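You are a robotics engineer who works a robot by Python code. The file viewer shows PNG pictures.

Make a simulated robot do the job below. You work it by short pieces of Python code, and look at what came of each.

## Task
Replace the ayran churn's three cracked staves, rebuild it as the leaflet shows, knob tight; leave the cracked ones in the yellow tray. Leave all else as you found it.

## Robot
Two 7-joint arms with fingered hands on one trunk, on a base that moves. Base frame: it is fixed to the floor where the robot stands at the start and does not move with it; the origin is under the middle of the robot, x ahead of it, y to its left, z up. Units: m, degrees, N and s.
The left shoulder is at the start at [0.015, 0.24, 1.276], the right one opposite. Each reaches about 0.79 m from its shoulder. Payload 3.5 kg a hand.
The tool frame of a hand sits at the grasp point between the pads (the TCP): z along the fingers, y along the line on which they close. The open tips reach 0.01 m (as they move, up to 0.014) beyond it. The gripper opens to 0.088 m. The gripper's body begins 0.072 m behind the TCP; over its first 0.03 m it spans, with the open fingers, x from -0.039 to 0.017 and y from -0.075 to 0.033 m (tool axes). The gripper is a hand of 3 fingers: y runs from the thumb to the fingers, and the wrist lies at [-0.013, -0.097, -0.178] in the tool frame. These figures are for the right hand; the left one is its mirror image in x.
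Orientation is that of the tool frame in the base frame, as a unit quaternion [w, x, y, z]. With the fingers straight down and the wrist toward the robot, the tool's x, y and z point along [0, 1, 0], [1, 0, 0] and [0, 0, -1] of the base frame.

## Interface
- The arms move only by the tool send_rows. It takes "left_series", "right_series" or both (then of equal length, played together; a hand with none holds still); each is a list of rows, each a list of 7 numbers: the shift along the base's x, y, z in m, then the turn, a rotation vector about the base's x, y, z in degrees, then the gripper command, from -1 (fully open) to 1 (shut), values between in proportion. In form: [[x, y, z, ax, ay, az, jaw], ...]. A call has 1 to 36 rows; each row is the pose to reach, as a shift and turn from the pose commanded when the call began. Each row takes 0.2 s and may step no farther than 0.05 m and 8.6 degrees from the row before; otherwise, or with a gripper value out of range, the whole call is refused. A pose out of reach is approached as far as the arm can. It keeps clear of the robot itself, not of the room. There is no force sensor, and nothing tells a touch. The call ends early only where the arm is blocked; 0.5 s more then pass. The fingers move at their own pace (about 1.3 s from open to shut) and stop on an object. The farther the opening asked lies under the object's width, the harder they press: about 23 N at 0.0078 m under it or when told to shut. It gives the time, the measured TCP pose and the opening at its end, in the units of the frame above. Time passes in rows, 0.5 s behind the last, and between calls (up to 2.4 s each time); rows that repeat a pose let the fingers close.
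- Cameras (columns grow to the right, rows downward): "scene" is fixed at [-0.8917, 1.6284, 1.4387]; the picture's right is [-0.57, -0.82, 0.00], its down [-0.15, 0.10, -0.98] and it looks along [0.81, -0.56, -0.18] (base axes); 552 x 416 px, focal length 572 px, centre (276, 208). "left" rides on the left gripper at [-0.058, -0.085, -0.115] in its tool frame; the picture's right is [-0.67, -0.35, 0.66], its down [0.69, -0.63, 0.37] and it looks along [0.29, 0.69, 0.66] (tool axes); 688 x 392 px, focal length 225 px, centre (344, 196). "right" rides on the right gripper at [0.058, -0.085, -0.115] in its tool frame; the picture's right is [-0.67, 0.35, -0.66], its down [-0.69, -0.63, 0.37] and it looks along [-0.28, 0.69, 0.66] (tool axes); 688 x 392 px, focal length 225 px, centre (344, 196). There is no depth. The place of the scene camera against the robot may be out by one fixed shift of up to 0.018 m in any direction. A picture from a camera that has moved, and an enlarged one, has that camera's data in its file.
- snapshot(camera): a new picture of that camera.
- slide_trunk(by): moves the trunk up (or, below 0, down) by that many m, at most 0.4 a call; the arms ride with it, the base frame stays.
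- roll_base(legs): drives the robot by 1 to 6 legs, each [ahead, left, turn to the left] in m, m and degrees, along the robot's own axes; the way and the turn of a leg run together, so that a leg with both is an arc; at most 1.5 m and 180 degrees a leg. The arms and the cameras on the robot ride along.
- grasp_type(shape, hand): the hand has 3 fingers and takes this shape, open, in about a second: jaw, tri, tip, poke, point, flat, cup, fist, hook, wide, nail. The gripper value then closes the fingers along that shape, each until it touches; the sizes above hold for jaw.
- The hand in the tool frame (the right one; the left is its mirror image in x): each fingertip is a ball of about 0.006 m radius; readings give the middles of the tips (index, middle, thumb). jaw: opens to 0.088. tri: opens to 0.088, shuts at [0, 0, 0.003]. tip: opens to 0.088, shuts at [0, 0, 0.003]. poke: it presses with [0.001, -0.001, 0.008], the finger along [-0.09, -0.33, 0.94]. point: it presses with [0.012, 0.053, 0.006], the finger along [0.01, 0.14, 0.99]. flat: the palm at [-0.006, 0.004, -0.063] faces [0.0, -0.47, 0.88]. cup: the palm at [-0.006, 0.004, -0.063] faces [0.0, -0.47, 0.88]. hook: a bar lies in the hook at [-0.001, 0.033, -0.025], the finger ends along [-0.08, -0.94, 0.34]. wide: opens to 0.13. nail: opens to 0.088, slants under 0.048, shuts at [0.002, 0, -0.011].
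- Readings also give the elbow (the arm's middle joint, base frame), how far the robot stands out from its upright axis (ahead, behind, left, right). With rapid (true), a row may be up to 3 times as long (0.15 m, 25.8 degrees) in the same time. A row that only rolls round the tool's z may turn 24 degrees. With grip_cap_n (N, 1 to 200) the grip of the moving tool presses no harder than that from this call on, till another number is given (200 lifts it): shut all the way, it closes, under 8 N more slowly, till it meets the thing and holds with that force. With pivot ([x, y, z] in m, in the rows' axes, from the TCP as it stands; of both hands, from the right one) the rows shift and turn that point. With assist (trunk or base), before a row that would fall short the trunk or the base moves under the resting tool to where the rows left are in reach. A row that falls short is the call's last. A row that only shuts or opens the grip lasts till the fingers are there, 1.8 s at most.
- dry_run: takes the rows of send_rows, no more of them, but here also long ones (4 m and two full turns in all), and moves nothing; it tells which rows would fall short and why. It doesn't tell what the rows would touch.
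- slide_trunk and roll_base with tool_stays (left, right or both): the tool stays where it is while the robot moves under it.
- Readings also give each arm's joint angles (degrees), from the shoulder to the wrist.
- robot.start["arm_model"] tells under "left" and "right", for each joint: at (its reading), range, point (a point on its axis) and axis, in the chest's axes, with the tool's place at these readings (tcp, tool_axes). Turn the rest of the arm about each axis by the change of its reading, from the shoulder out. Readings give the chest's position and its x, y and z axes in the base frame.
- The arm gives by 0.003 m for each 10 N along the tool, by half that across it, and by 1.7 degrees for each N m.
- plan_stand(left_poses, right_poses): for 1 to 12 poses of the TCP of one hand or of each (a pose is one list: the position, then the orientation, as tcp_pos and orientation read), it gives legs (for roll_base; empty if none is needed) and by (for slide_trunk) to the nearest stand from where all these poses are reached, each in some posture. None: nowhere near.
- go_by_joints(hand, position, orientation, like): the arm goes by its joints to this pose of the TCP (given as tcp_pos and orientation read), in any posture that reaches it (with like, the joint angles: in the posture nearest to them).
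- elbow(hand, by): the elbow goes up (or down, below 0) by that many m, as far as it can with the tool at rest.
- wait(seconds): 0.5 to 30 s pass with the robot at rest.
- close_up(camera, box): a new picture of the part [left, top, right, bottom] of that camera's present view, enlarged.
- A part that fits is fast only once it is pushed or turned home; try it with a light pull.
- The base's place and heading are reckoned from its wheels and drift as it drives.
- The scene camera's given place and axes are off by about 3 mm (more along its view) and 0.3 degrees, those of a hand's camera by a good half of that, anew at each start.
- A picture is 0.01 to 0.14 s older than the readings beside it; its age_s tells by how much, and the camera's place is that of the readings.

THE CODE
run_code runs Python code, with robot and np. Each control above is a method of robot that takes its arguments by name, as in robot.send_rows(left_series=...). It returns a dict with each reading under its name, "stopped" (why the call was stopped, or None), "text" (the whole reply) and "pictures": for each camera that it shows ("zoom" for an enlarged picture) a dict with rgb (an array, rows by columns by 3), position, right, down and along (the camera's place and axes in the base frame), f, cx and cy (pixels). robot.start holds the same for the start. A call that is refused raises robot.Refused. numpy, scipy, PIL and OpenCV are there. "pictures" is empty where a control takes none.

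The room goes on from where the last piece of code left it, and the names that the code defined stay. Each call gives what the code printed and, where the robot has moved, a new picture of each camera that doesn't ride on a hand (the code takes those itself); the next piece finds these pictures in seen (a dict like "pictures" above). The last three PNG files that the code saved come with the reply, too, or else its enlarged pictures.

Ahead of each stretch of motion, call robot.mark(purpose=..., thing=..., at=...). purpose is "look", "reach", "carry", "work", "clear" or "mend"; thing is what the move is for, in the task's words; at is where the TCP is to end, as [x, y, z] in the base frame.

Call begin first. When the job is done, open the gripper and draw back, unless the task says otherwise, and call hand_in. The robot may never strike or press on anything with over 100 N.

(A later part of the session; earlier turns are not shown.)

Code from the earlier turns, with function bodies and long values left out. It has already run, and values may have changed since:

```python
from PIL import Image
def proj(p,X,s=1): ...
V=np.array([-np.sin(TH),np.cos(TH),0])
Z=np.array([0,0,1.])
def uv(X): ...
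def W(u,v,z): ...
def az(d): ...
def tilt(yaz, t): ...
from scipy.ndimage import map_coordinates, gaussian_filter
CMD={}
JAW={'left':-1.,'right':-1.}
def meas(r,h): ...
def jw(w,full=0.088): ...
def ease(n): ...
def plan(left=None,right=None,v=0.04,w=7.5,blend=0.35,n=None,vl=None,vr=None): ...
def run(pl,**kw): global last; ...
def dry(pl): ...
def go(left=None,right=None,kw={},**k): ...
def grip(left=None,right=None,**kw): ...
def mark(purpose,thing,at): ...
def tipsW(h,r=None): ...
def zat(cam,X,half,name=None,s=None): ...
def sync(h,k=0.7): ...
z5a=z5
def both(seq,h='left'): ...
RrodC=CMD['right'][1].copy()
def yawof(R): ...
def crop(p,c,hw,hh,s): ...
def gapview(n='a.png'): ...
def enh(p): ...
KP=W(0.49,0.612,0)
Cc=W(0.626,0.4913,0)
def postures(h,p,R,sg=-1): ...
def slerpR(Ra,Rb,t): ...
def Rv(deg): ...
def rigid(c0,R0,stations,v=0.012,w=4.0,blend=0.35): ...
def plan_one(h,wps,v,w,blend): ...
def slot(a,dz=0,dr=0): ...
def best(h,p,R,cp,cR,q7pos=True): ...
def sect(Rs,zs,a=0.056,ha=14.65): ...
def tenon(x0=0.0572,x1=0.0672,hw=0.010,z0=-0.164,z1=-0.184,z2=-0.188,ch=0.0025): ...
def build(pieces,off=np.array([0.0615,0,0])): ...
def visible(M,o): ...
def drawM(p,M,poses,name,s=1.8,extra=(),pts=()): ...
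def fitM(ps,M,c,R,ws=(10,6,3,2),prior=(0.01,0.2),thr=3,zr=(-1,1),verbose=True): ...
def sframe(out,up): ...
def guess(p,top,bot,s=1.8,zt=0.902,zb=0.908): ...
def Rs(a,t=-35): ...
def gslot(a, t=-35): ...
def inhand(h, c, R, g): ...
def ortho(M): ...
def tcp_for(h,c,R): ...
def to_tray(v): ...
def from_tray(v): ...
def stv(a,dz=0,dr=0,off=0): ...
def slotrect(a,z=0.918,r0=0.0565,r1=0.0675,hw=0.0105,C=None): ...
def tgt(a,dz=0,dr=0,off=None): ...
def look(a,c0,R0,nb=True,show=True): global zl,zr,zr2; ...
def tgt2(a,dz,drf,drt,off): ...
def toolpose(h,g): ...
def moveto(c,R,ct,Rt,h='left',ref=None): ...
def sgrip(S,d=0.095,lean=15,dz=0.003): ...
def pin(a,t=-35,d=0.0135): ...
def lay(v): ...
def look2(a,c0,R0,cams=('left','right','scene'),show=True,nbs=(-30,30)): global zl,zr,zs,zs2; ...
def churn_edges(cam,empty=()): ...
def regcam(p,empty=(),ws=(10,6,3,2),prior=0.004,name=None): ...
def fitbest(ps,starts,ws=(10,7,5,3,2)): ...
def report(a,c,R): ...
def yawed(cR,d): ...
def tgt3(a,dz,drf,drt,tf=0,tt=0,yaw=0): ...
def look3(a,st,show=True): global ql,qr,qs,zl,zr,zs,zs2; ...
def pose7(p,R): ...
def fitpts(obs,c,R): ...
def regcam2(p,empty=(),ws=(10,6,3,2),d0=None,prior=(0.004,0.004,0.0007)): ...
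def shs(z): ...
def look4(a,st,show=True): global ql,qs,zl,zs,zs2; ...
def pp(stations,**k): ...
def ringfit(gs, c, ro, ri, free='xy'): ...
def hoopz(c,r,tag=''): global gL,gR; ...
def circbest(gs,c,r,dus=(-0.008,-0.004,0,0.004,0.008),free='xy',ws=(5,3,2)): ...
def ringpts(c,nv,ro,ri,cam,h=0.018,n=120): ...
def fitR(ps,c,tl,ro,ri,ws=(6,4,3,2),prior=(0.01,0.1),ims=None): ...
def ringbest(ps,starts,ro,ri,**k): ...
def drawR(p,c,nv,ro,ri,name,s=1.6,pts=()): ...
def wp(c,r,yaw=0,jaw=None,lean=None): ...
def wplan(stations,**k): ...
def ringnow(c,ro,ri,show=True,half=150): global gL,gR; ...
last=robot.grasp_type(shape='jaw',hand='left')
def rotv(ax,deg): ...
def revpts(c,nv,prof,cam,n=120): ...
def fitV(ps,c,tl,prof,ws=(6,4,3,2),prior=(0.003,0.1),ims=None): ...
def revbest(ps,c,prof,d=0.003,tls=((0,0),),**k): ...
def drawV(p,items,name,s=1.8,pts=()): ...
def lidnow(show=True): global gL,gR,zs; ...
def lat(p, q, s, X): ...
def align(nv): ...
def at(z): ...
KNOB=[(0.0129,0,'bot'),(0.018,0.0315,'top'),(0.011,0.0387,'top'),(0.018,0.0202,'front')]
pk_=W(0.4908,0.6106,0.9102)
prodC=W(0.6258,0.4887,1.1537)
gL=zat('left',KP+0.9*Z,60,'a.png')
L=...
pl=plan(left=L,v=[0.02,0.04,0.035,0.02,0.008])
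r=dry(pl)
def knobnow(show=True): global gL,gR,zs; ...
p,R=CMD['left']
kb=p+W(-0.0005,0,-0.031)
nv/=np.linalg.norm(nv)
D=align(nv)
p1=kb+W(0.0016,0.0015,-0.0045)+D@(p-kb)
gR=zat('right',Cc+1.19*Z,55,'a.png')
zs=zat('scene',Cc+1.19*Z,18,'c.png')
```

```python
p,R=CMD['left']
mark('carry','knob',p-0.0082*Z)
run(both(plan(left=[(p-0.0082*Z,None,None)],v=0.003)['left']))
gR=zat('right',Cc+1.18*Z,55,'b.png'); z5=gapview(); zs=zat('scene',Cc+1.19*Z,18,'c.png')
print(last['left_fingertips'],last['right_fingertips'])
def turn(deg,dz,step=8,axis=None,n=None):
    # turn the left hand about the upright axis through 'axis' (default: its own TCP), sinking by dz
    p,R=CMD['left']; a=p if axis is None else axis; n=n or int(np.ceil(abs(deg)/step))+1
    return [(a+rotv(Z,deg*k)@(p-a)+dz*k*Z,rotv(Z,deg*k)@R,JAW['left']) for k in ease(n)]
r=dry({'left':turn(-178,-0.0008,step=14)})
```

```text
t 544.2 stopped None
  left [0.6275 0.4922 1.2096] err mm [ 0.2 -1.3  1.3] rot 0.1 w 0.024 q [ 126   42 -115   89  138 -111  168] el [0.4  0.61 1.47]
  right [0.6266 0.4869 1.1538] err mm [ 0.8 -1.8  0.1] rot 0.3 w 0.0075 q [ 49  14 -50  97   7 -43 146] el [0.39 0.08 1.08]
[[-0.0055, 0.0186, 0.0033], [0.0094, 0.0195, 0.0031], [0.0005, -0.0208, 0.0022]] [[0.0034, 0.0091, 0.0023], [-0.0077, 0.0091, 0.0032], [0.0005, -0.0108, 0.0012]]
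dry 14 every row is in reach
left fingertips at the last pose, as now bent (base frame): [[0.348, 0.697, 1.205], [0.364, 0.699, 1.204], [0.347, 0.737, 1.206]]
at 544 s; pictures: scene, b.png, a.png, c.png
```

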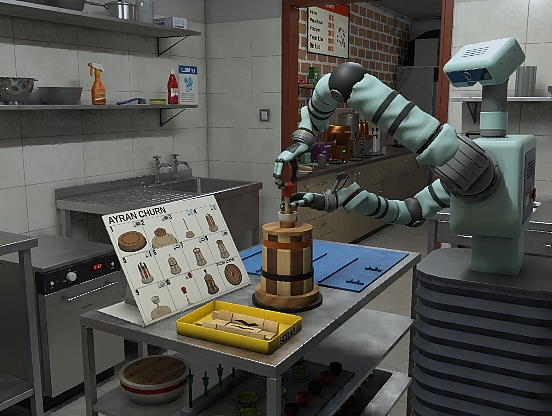

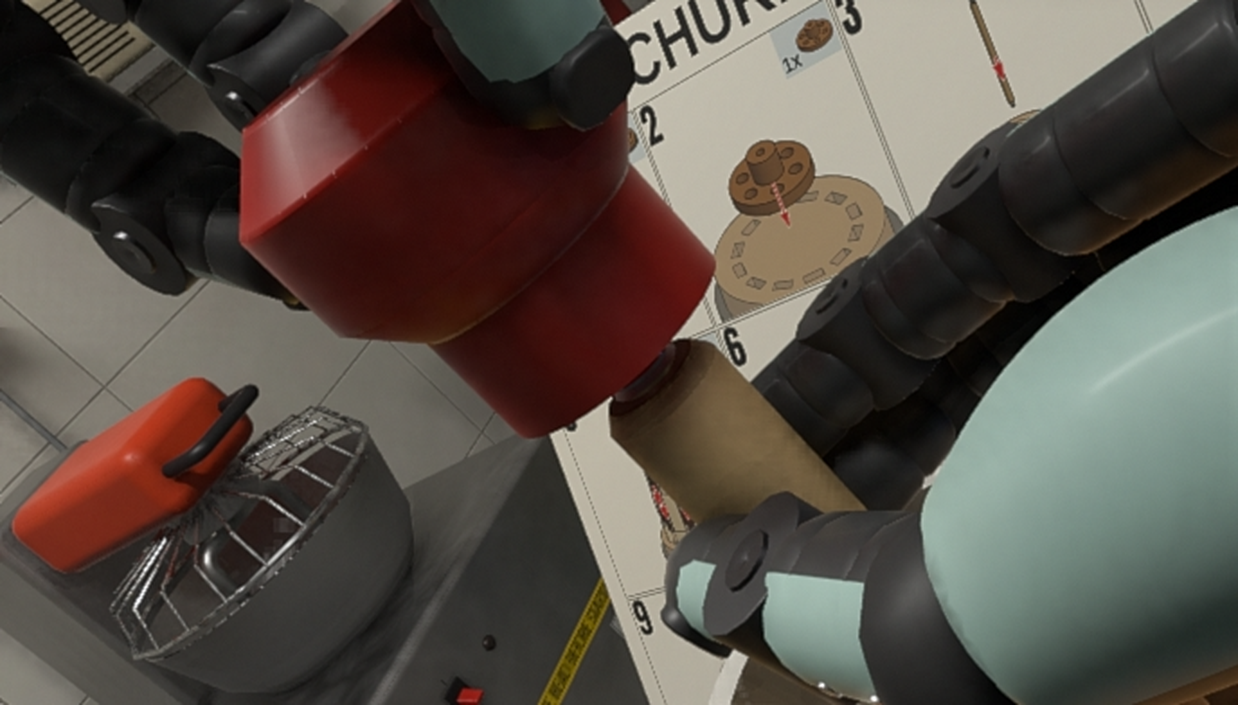

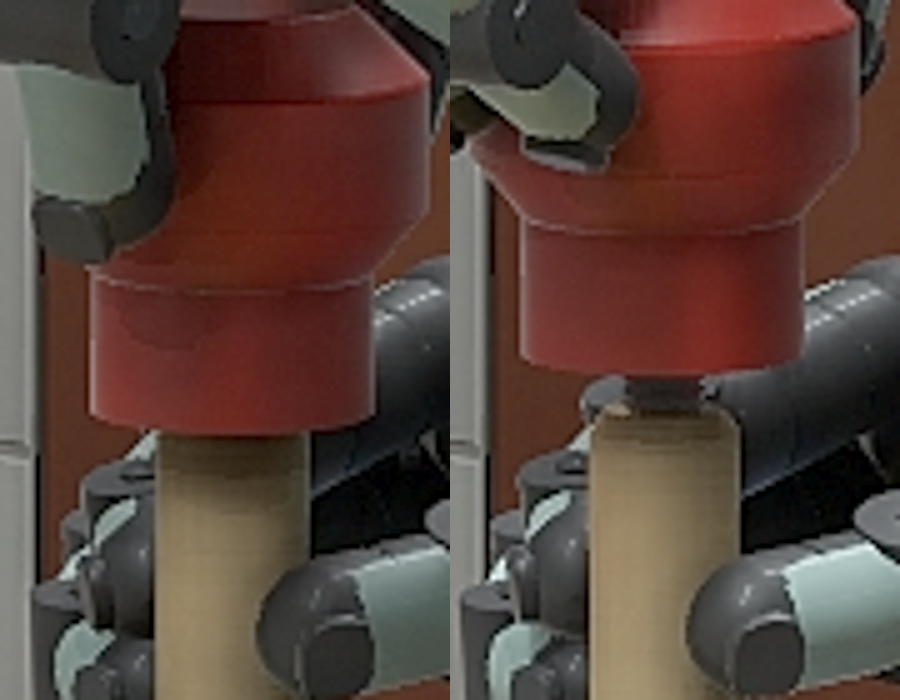

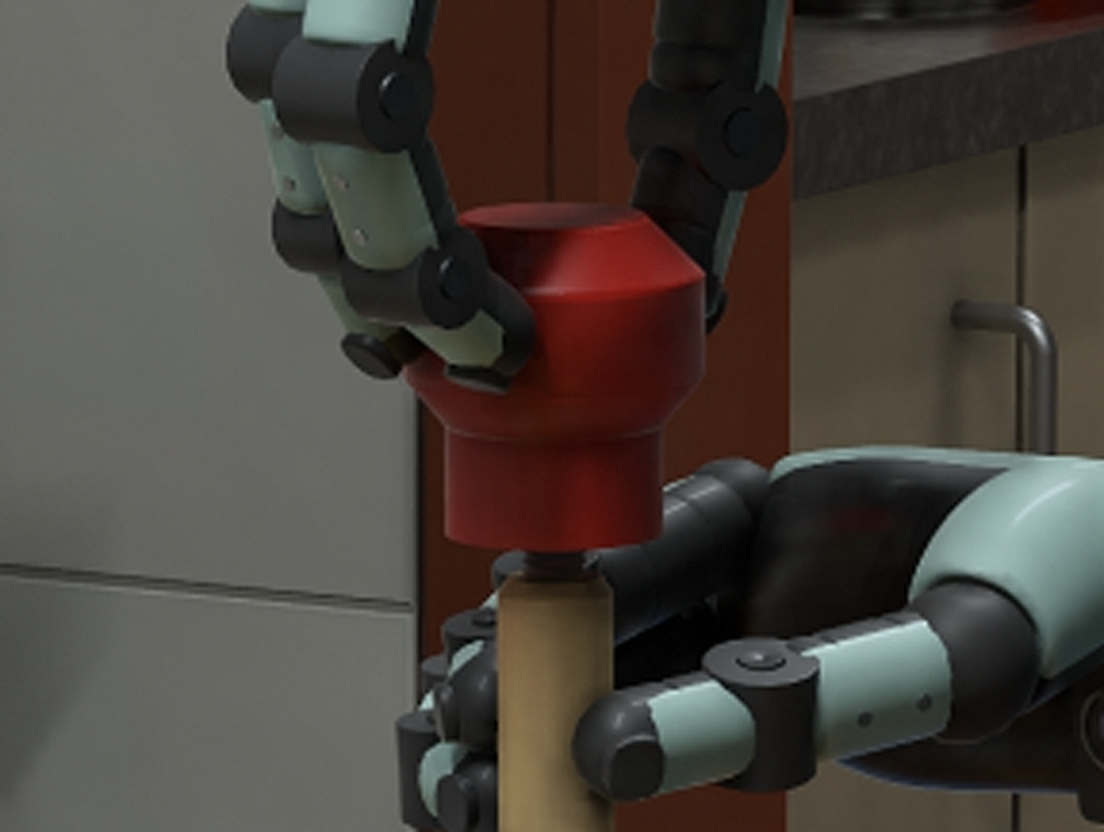

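```python
mark('work','knob',CMD['left'][0]-0.001*Z)
run(both(turn(-178,-0.001,step=11)))
gR=zat('right',Cc+1.18*Z,55,'b.png'); z5=gapview(); zs=zat('scene',Cc+1.17*Z,25,'c.png')
print(last['left_fingertips'],last['right_fingertips'])
```

```text
t 548.2 stopped None
  left [0.6276 0.4917 1.2085] err mm [ 0.3 -1.8  1.2] rot 0.8 w 0.0241 q [  87   54  -62   71  161 -108  -32] el [0.42 0.72 1.33]
  right [0.626  0.4888 1.153 ] err mm [ 0.2  0.1 -0.7] rot 0.4 w 0.0067 q [ 49  14 -50  97   7 -43 146] el [0.39 0.08 1.08]
[[-0.0041, 0.019, 0.0031], [0.0081, 0.0196, 0.0025], [-0.0014, -0.0216, 0.002]] [[0.012, 0.0097, 0.0024], [-0.0107, 0.0099, 0.0027], [0.0006, -0.011, 0.0022]]
at 548 s; pictures: scene, b.png, a.png, c.png
```

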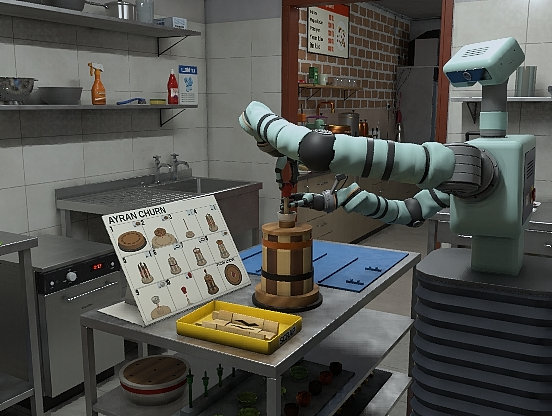

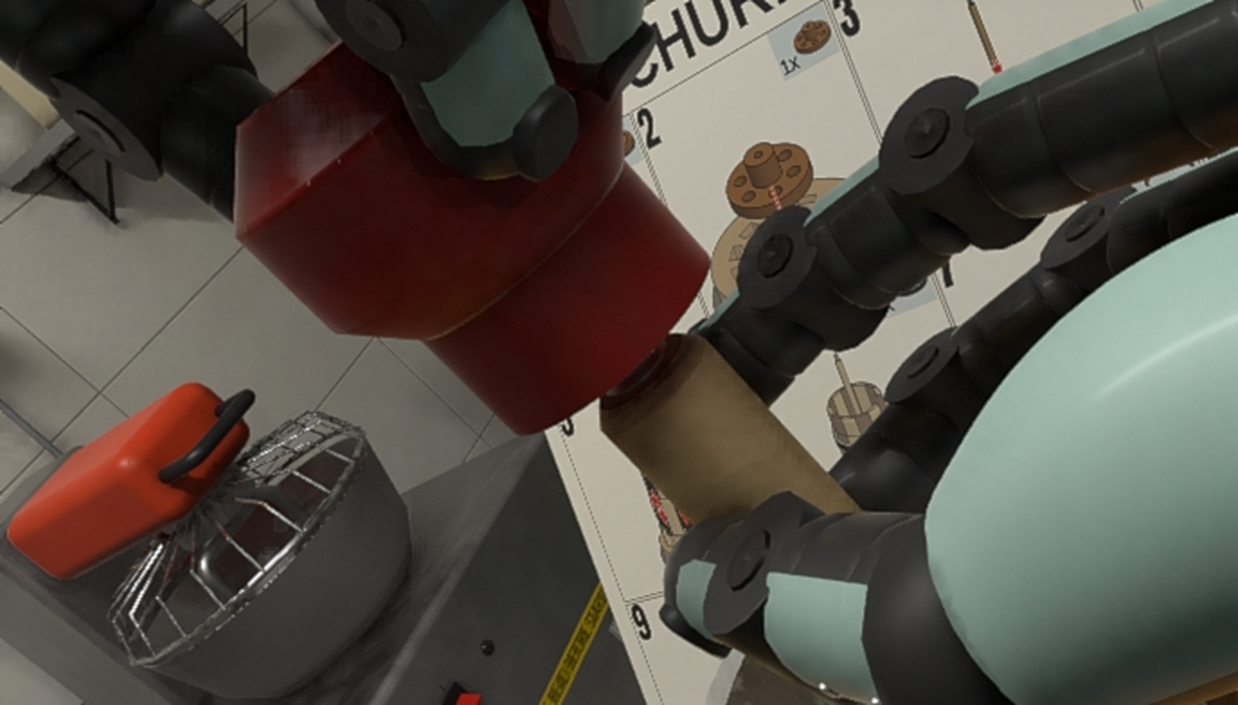

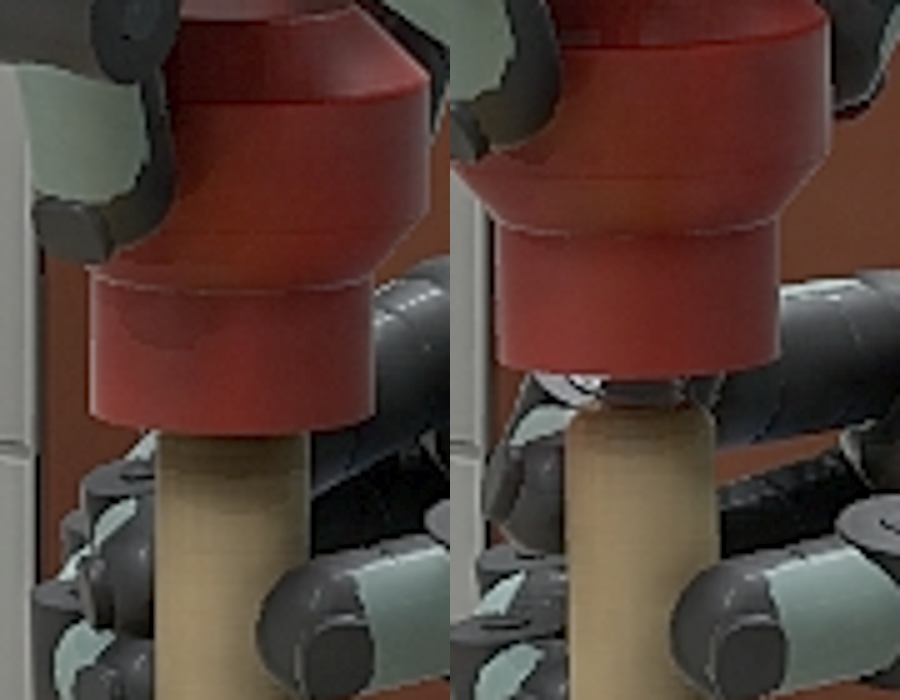

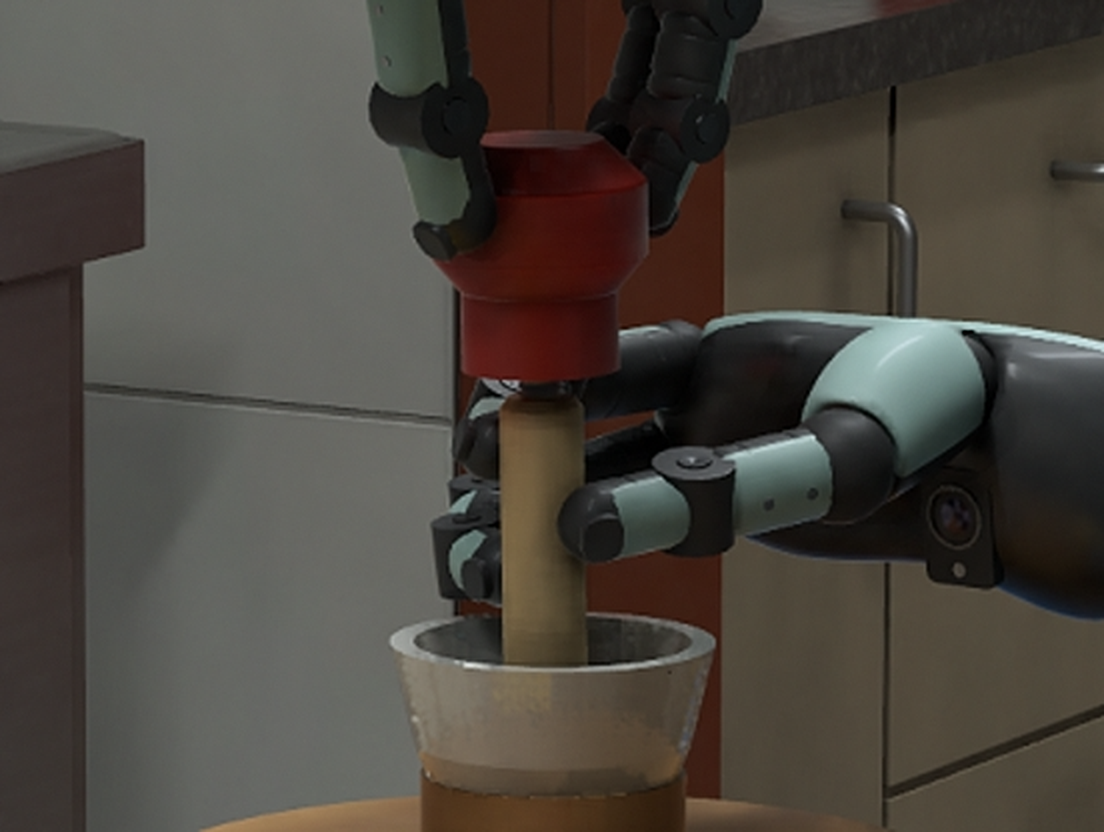

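```python
def axprof(p,c,z0=1.160,z1=1.200,half=0.002,r=0.0):
    # brightness and redness along the rod's axis, as this camera sees it
    o=np.array(p['position']); d=(o-c); d[2]=0; d/=np.linalg.norm(d); s=np.cross(Z,d); zz=np.arange(z0,z1,0.0001)
    X=c[None,None]*[1,1,0]+zz[:,None,None]*Z+np.linspace(-half,half,9)[None,:,None]*s+r*d
    q=proj(p,X.reshape(-1,3)); im=p['rgb'].astype(float)
    return zz,np.stack([map_coordinates(im[...,k],[q[:,1]-0.5,q[:,0]-0.5],order=1) for k in range(3)],-1).reshape(len(zz),9,3).mean(1)
GV=[]
def gaps(n='a.png'):
    z=zat('scene',Cc+1.175*Z,35); g=zat('right',Cc+1.176*Z,33); GV.append((z,g))
    q=proj(shs(z),Cc+1.176*Z).astype(int); q0=proj(shs(z5a),Cc+1.176*Z).astype(int)
    ims=[crop(z5a,tuple(q0),36,50,6)]+[crop(a,tuple(q),36,50,6) for a,b in GV[-2:]]
    im=Image.new('RGB',(432*3,600+400))
    for i,x in enumerate(ims): im.paste(x,(432*i,0))
    for i,(a,b) in enumerate(GV[-2:]): im.paste(crop(b,(344,196),108,100,2),(432*(i+1),600))
    im.point(lambda x:min(255,int(255*(x/255)**0.7))).save(n)
gaps('b.png')
CMD['left']=(CMD['left'][0]+W(0,-0.0018,0),CMD['left'][1])
AX=W(0.626,0.4913,0); ECC=np.array([0.001,-0.0012,0])
def kp(yaw,z,jaw): R=tilt(yaw,0); return (AX+z*Z-R@ECC,R,jaw)
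def kroll(y0,y1,z0,z1,jaw,step):
    n=int(np.ceil(abs(y1-y0)/step))+1; return [kp(y0+(y1-y0)*k,z0+(z1-z0)*k,jaw) for k in ease(n)]
jo=jw(0.052); zk_=1.2065
p,R=CMD['left']; pr_,Rr_=CMD['right']
back=[(p,R,jo),kp(-102,zk_+0.001,jo)]+kroll(-102,72,zk_+0.001,zk_,jo,21)
n=len(back); prod3=W(0.6258,0.4887,1.1528)
rs=[(pr_,Rr_,jw(0.026))]*3+[(prod3,RrodC,jw(0.026))]*2+[(prod3,RrodC,1.0)]*(n-5)
pl={'left':back+[kp(72,zk_,1.0)],'right':rs+[(prod3,RrodC,1.0)]}; r=dry(pl); assert 'every row' in r['text']
mark('work','knob',AX+zk_*Z); run(pl)
print(last['left_fingertips'],last['right_fingertips']); gaps()
```

```text
dry 13 every row is in reach
left fingertips at the last pose, as now bent (base frame): [[0.352, 0.736, 1.204], [0.34, 0.734, 1.204], [0.355, 0.695, 1.205]]
right fingertips at the last pose, as now bent (base frame): [[0.359, 0.719, 1.165], [0.359, 0.717, 1.143], [0.34, 0.711, 1.154]]
t 553.5 stopped None
  left [0.6282 0.4919 1.2055] err mm [ 0.9 -0.2 -1. ] rot 0.3 w 0.029 q [ 125   42 -113   89  139 -114  169] el [0.41 0.61 1.47]
  right [0.6257 0.4883 1.1536] err mm [-0.1 -0.4  0.8] rot 0.2 w 0.0064 q [ 49  14 -50  97   7 -42 146] el [0.39 0.07 1.09]
[[-0.0045, 0.0196, 0.0026], [0.0096, 0.0189, 0.0032], [-0.0004, -0.0231, 0.0015]] [[0.0041, 0.0083, 0.0032], [-0.0112, 0.0088, 0.0029], [-0.0011, -0.0121, 0.0019]]
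at 553 s; pictures: scene, b.png, a.png
```

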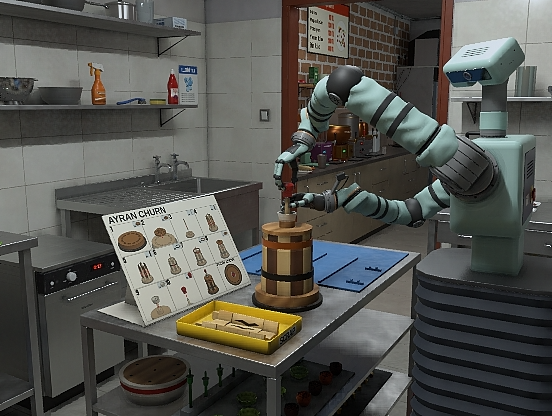

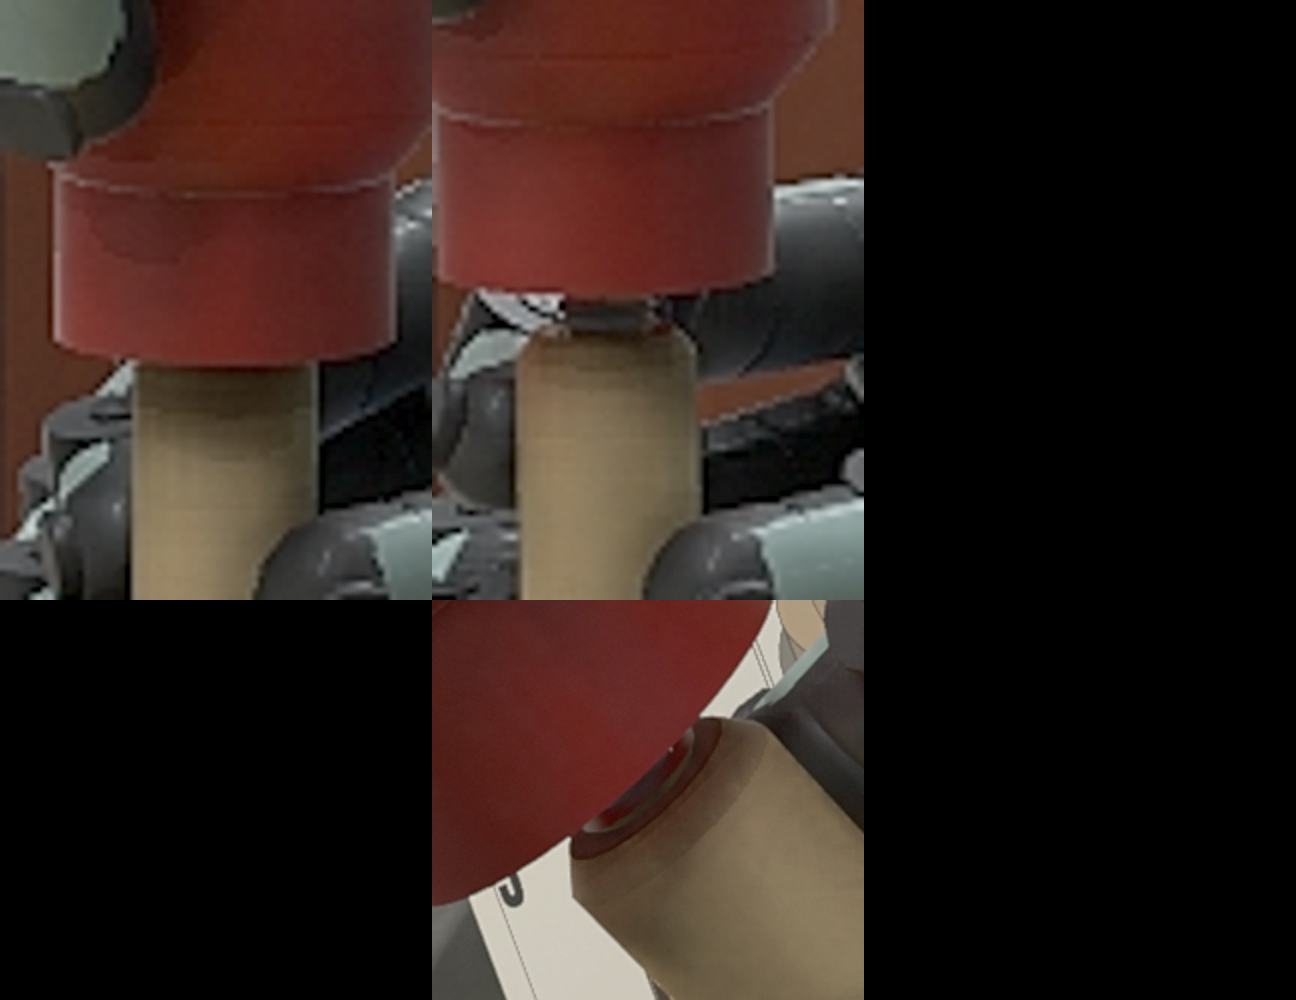

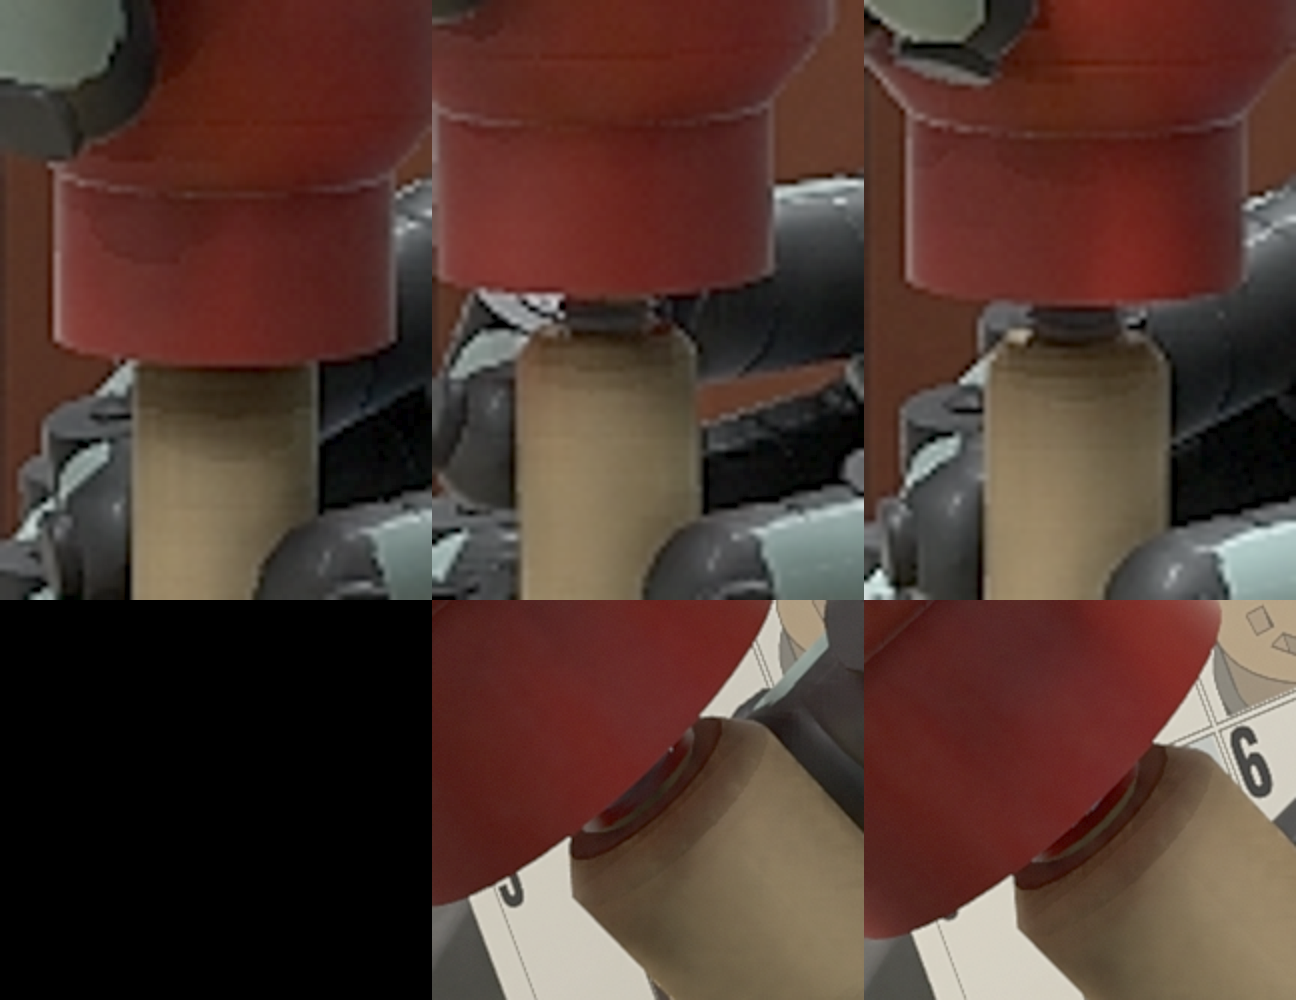

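```python
def kbrow(z):
    q=proj(shs(z),Cc+1.176*Z); im=z['rgb'].astype(float); u=int(q[0]); col=im[:,u-12:u+8].mean(1)
    red=col[:,0]-1.6*col[:,1]; v0=int(q[1])-22; thr=0.5*red[v0:v0+6].mean()
    v=v0+int(np.argmax(red[v0:v0+50]<thr)); f=(red[v-1]-thr)/(red[v-1]-red[v]); return (v-1+f-q[1])/2.2
K0=kbrow(z5a); print([round(K0-kbrow(a),2) for a,b in GV])
def fwd(dz=-0.00075,y1=-106,step=13):
    global zk_
    y0=yawof(CMD['left'][1]); run(both(kroll(y0,y1,zk_,zk_+dz,1.0,step))); zk_+=dz
    print('  fingers',last['left_fingertips'],last['right_fingertips'])
def rewind(y0=72,regrip=False):
    p,R=CMD['left']; y=yawof(R); back=[(p,R,jo)]+kroll(y,y0,zk_,zk_,jo,21)+[kp(y0,zk_,1.0)]; pl=both(back)
    if regrip: pl['right']=[(prod3,RrodC,jw(0.026))]*5+[(prod3,RrodC,1.0)]*(len(back)-5)
    run(pl)
mark('work','knob',AX+(zk_-0.0015)*Z)
fwd(); gaps(); print('gap',round(K0-kbrow(GV[-1][0]),2))
if last['right_fingertips'][0][0]<0.0075:
    rewind(); fwd(); gaps(); print('gap',round(K0-kbrow(GV[-1][0]),2))
zs=zat('scene',Cc+1.17*Z,25,'c.png')
```

```text
[np.float64(5.69), np.float64(4.99)]
t 556.9 stopped None
  left [0.6247 0.492  1.2068] err mm [0.  1.6 1.1] rot 0.4 w 0.0232 q [  85   55  -60   73  160 -107  -32] el [0.42 0.72 1.32]
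  right [0.6262 0.4897 1.1527] err mm [ 0.4  1.  -0.1] rot 0.2 w 0.0065 q [ 49  14 -50  97   7 -43 146] el [0.39 0.08 1.09]
  fingers [[-0.0043, 0.0179, 0.0031], [0.0102, 0.0182, 0.0024], [-0.001, -0.022, 0.0026]] [[0.0039, 0.0086, 0.0041], [-0.0112, 0.0088, 0.0029], [-0.0014, -0.0116, 0.0024]]
gap 4.55
t 562.0 stopped None
  left [0.6287 0.4931 1.2045] err mm [ 1.4  1.  -1.2] rot 0.3 w 0.0268 q [ 126   42 -115   89  139 -113  168] el [0.4  0.61 1.47]
  right [0.6254 0.4883 1.153 ] err mm [-0.4 -0.4  0.2] rot 0.2 w 0.0064 q [ 49  14 -50  97   7 -43 146] el [0.39 0.08 1.08]
t 565.4 stopped None
  left [0.6249 0.4908 1.206 ] err mm [0.2 0.3 1. ] rot 0.4 w 0.0224 q [  85   55  -60   73  160 -106  -32] el [0.42 0.72 1.32]
  right [0.6269 0.4888 1.1522] err mm [ 1.1  0.1 -0.6] rot 0.2 w 0.0061 q [ 49  14 -50  97   7 -43 146] el [0.39 0.08 1.08]
  fingers [[-0.0037, 0.0172, 0.003], [0.0083, 0.018, 0.0039], [-0.0001, -0.0228, 0.0033]] [[0.0061, 0.0085, 0.0043], [-0.0081, 0.0092, 0.0027], [0.0002, -0.0121, 0.0016]]
gap 4.69
at 565 s; pictures: scene, a.png, c.png
```

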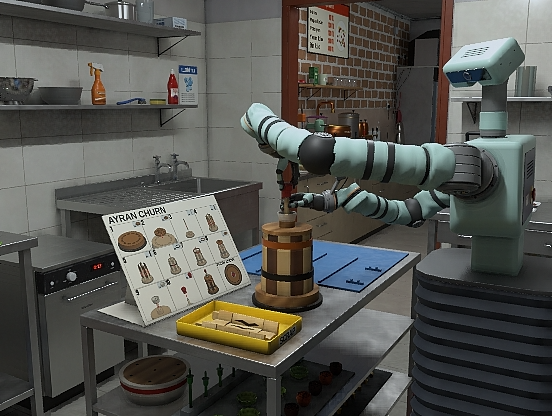

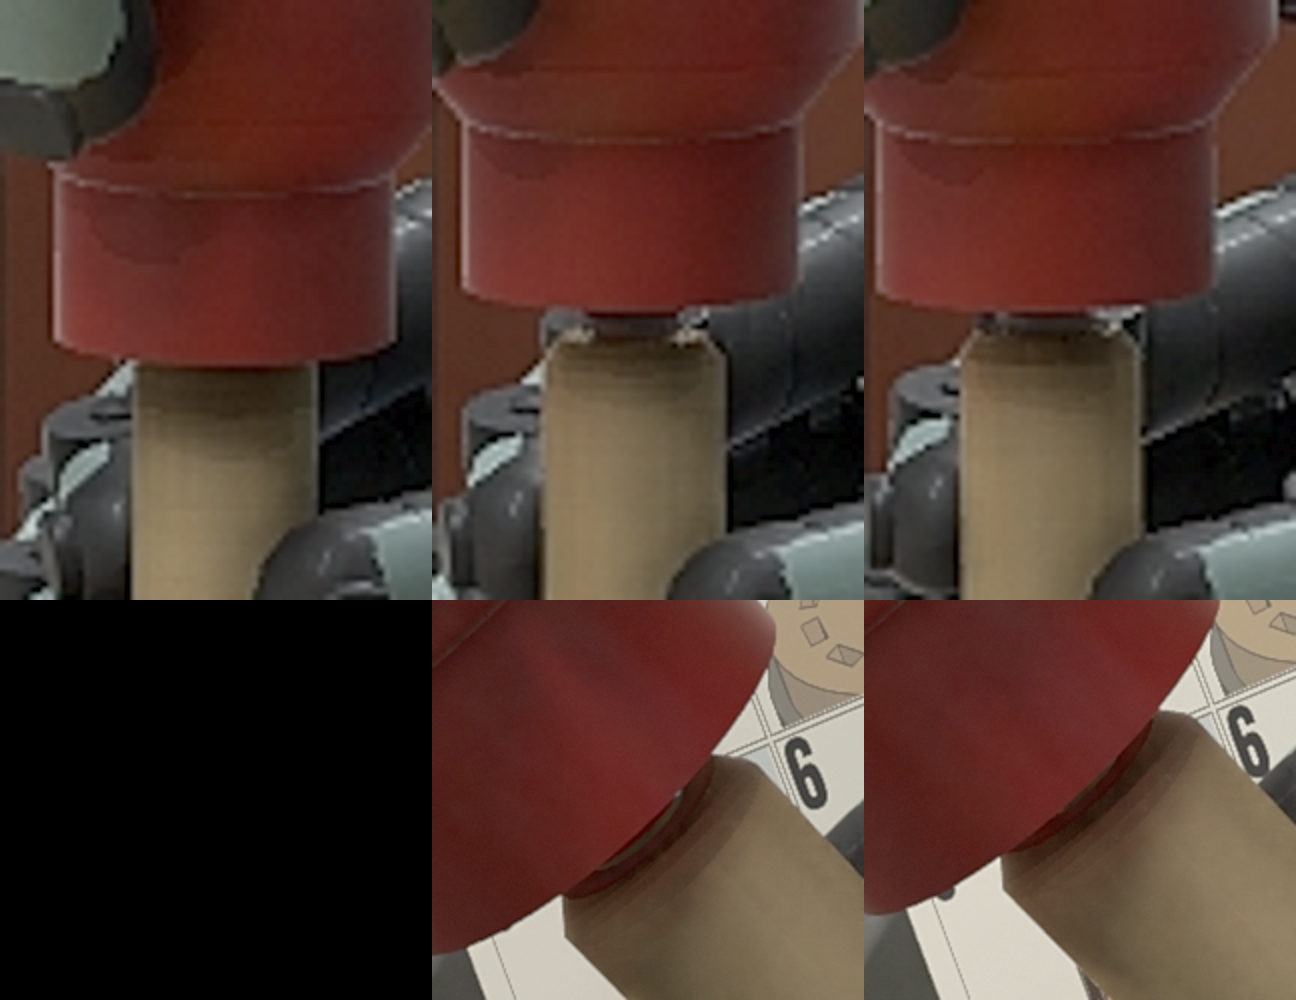

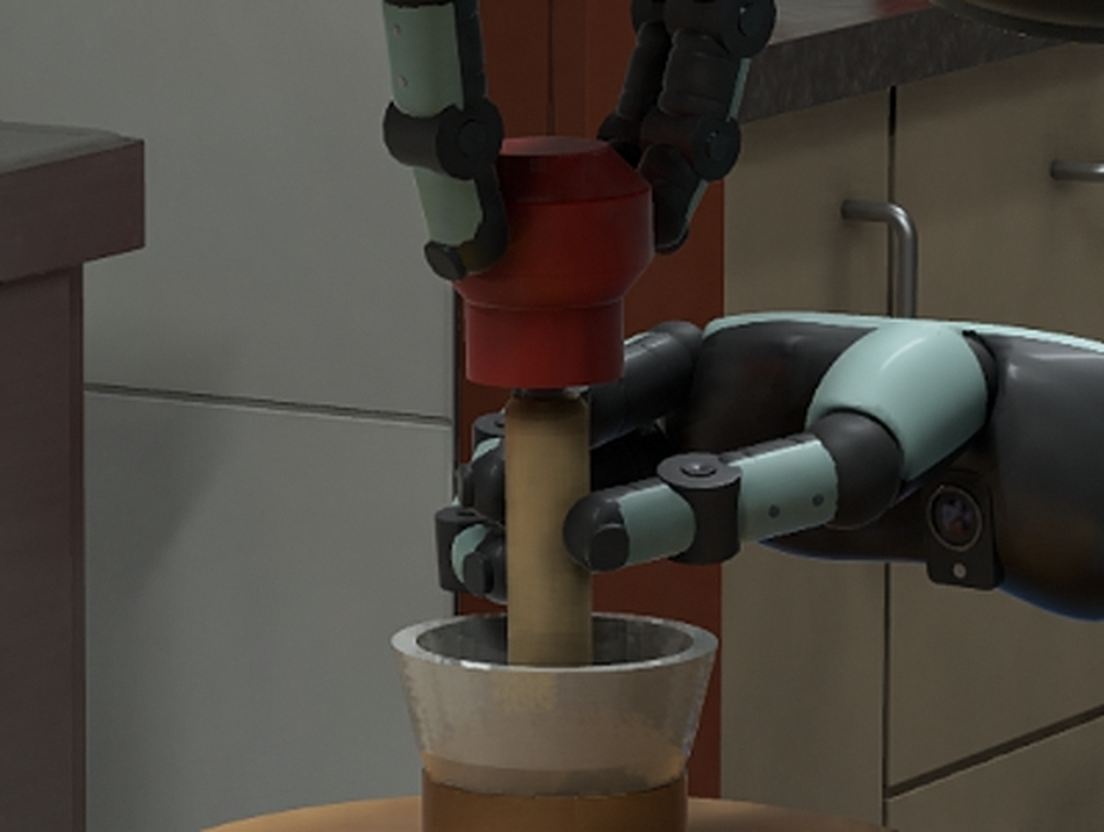

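```python
def fwd(dz=-0.00075,y1=-106,step=13,extra=-0.002):
    global zk_
    y0=yawof(CMD['left'][1]); run(both(kroll(y0,y1,zk_,zk_+dz+extra,1.0,step))); zk_+=dz
    print('  fingers',last['left_fingertips'],last['right_fingertips'])
def rewind(y0=72,regrip=False):
    p,R=CMD['left']; y=yawof(R); back=[(p,R,jo)]+kroll(y,y0,p[2],zk_,jo,21)+[kp(y0,zk_,1.0)]; pl=both(back)
    if regrip: pl['right']=[(prod3,RrodC,jw(0.026))]*5+[(prod3,RrodC,1.0)]*(len(back)-5)
    run(pl)
AX=W(0.6255,0.4908,0); zk_+=0.0005
mark('work','knob',AX+(zk_-0.0035)*Z)
for i in range(2):
    rewind(regrip=last['right_fingertips'][0][0]>0.008); fwd(); gaps(); print('gap',round(K0-kbrow(GV[-1][0]),2))
zs=zat('scene',Cc+1.17*Z,25,'c.png')
```

```text
t 570.6 stopped None
  left [0.6278 0.4928 1.2061] err mm [1.  1.1 0.6] rot 0.3 w 0.0278 q [ 126   42 -114   89  139 -113  168] el [0.4  0.61 1.47]
  right [0.6256 0.4882 1.153 ] err mm [-0.2 -0.5  0.2] rot 0.1 w 0.0061 q [ 49  14 -50  98   7 -43 146] el [0.39 0.07 1.08]
t 574.1 stopped None
  left [0.6251 0.4907 1.2043] err mm [0.9 0.7 1.6] rot 0.7 w 0.0264 q [  85   56  -62   74  160 -105  -34] el [0.42 0.73 1.32]
  right [0.6269 0.4885 1.1535] err mm [ 1.1 -0.2  0.7] rot 0.2 w 0.0061 q [ 49  14 -50  97   6 -42 146] el [0.39 0.07 1.08]
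  fingers [[-0.0069, 0.0171, 0.0039], [0.009, 0.0182, 0.0031], [-0.0022, -0.0208, 0.0022]] [[0.0037, 0.0078, 0.0044], [-0.0079, 0.0082, 0.0028], [0.0011, -0.0124, 0.0019]]
gap 4.62
t 579.5 stopped None
  left [0.6267 0.4911 1.2047] err mm [-0.1 -0.5 -0. ] rot 0.2 w 0.027 q [ 126   42 -115   89  139 -112  168] el [0.4  0.61 1.47]
  right [0.626  0.4891 1.1528] err mm [0.2 0.4 0. ] rot 0.1 w 0.0067 q [ 49  14 -50  98   7 -43 146] el [0.39 0.07 1.08]
t 583.1 stopped None
  left [0.6234 0.4911 1.2047] err mm [-0.8  1.2  2.7] rot 0.4 w 0.0243 q [  86   55  -62   73  160 -105  -33] el [0.42 0.72 1.32]
  right [0.6266 0.4872 1.1536] err mm [ 0.8 -1.5  0.8] rot 0.3 w 0.0054 q [ 49  14 -50  98   7 -43 146] el [0.39 0.07 1.08]
  fingers [[-0.0063, 0.017, 0.0032], [0.0089, 0.0188, 0.0031], [-0.0013, -0.0221, 0.0019]] [[0.005, 0.0082, 0.0033], [-0.0085, 0.0086, 0.0032], [0.0004, -0.0127, 0.0019]]
gap 3.03
at 583 s; pictures: scene, a.png, c.png
```

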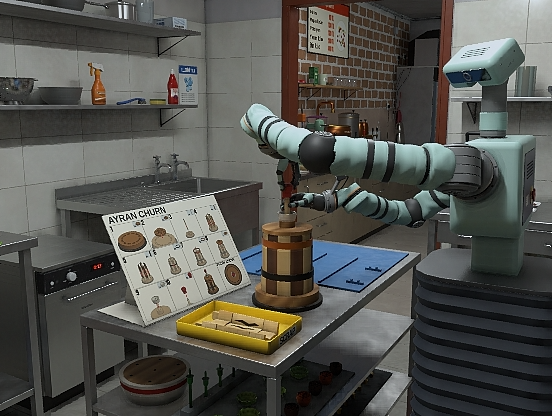

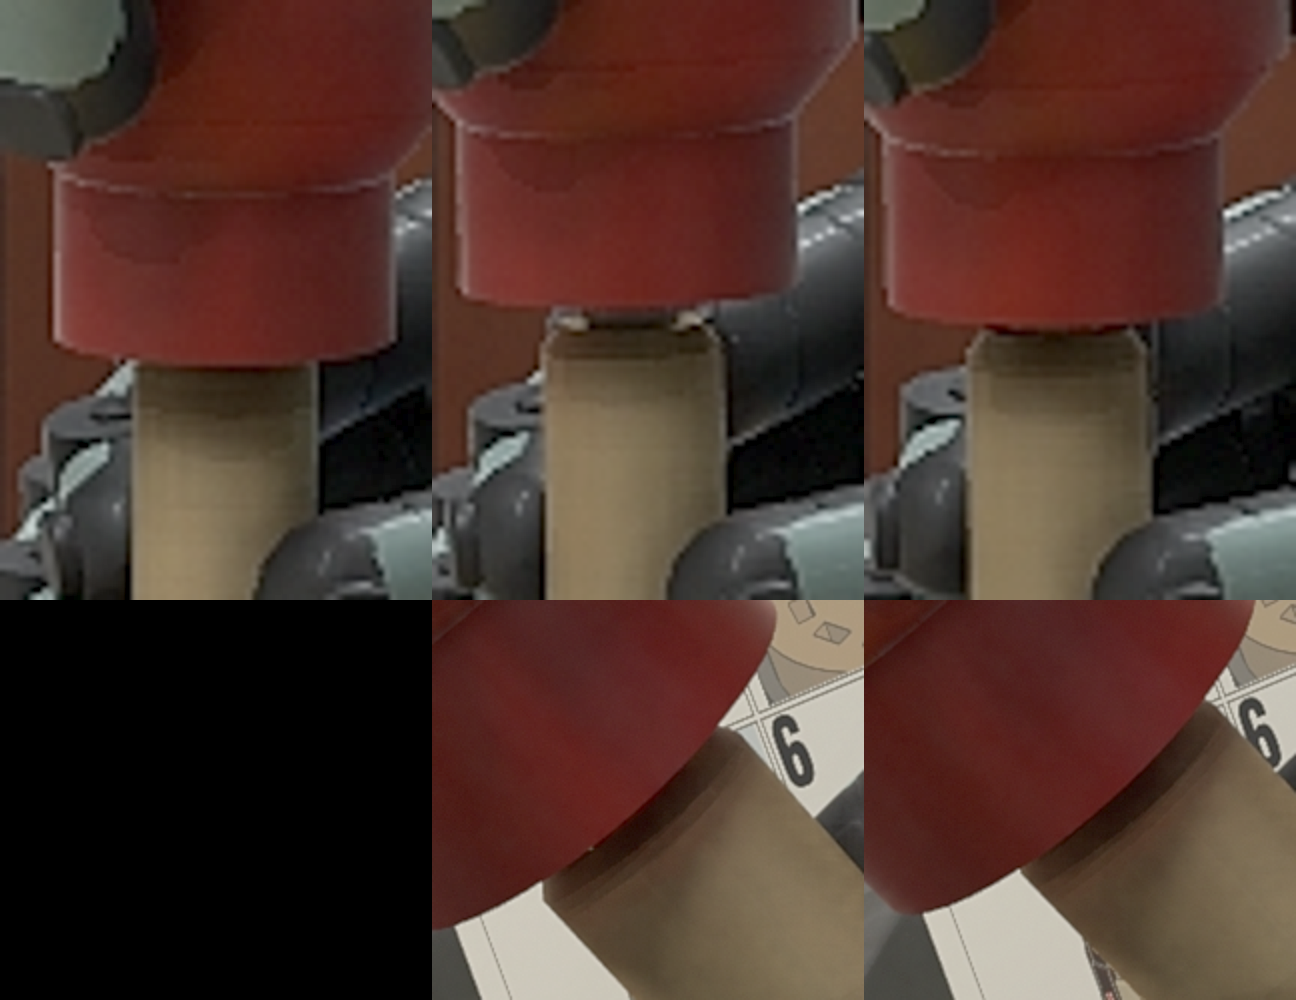

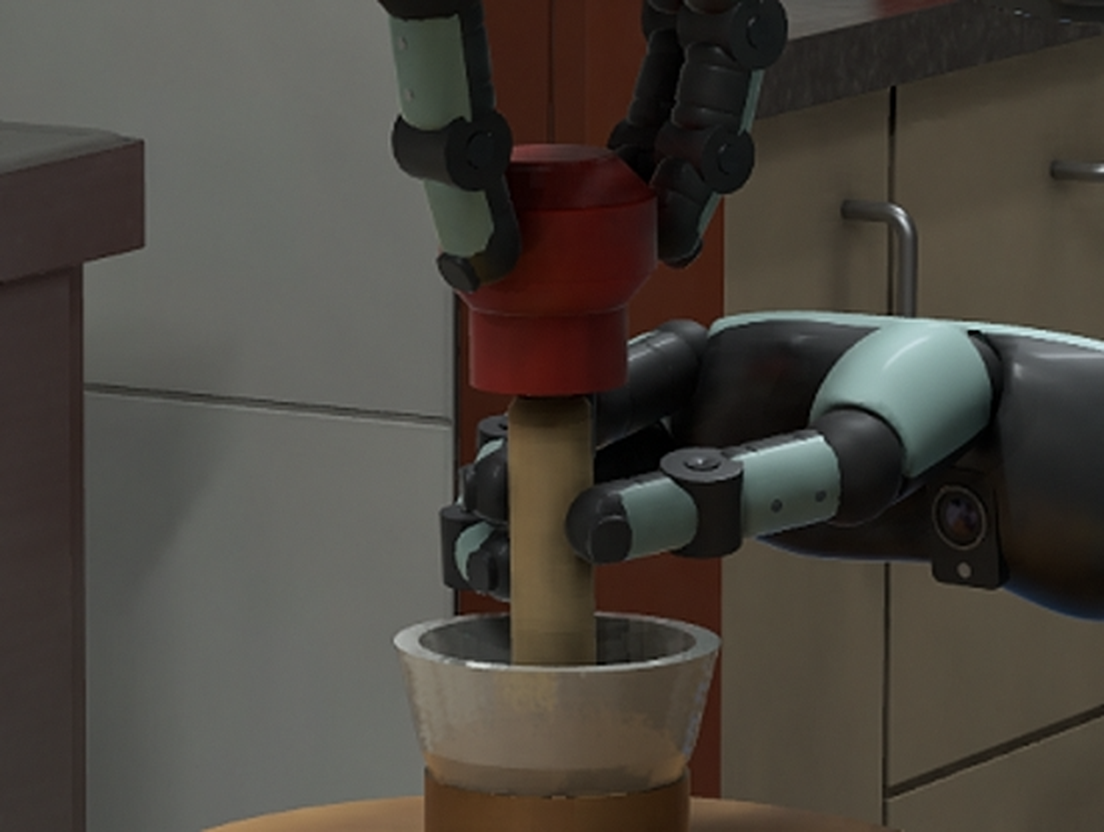

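```python
AX=W(0.6255,0.4905,0)
mark('work','knob',AX+(zk_-0.0035)*Z)
for i in range(2):
    rewind(regrip=last['right_fingertips'][0][0]>0.008); fwd(); gaps(); print('gap',round(K0-kbrow(GV[-1][0]),2))
def texrow(gs,name='c.png'):
    a=np.hstack([g['rgb'][60:380,200:520] for g in gs]); b=np.hstack([enh(g)[60:380,200:520] for g in gs])
    Image.fromarray(np.vstack([a,np.repeat(b[...,None],3,2)])).save(name)
texrow([g for z,g in GV[-5:]])
```

```text
t 588.4 stopped None
  left [0.6262 0.4911 1.2057] err mm [-0.7 -0.2  1.7] rot 0.3 w 0.0265 q [ 126   41 -116   89  139 -112  168] el [0.4  0.61 1.47]
  right [0.6257 0.4881 1.1537] err mm [-0.1 -0.6  0.9] rot 0.2 w 0.0058 q [ 49  14 -50  97   7 -43 146] el [0.39 0.08 1.08]
t 591.8 stopped None
  left [0.6244 0.4913 1.2038] err mm [0.2 1.7 2.6] rot 0.5 w 0.0251 q [  86   56  -63   74  160 -104  -34] el [0.42 0.72 1.33]
  right [0.6266 0.4874 1.1522] err mm [ 0.8 -1.3 -0.6] rot 0.2 w 0.0059 q [ 49  14 -50  97   7 -43 146] el [0.39 0.08 1.08]
  fingers [[-0.005, 0.0189, 0.0028], [0.0098, 0.0186, 0.0031], [-0.0005, -0.0204, 0.002]] [[0.005, 0.0082, 0.0033], [-0.0079, 0.0078, 0.0025], [0.0004, -0.0127, 0.0019]]
gap 2.04
t 597.1 stopped None
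  left [0.6269 0.4922 1.2043] err mm [0.1 0.9 1.1] rot 0.2 w 0.0278 q [ 127   41 -116   89  139 -111  167] el [0.4  0.61 1.47]
  right [0.6258 0.4891 1.1538] err mm [-0.   0.4  1. ] rot 0.2 w 0.0052 q [ 49  14 -50  98   7 -43 146] el [0.39 0.08 1.08]
t 600.5 stopped None
  left [0.6235 0.4927 1.2027] err mm [-0.7  3.   2.2] rot 0.5 w 0.0245 q [  86   56  -63   74  161 -104  -34] el [0.42 0.73 1.33]
  right [0.6267 0.4882 1.1529] err mm [ 0.9 -0.5  0.1] rot 0.2 w 0.0057 q [ 49  14 -50  97   7 -43 146] el [0.39 0.08 1.09]
  fingers [[-0.0064, 0.0184, 0.0034], [0.0083, 0.019, 0.0027], [-0.0005, -0.0204, 0.002]] [[0.0052, 0.0082, 0.0038], [-0.0099, 0.0096, 0.0037], [0.0, -0.0124, 0.0025]]
gap 1.28
at 600 s; pictures: scene, a.png, c.png
```

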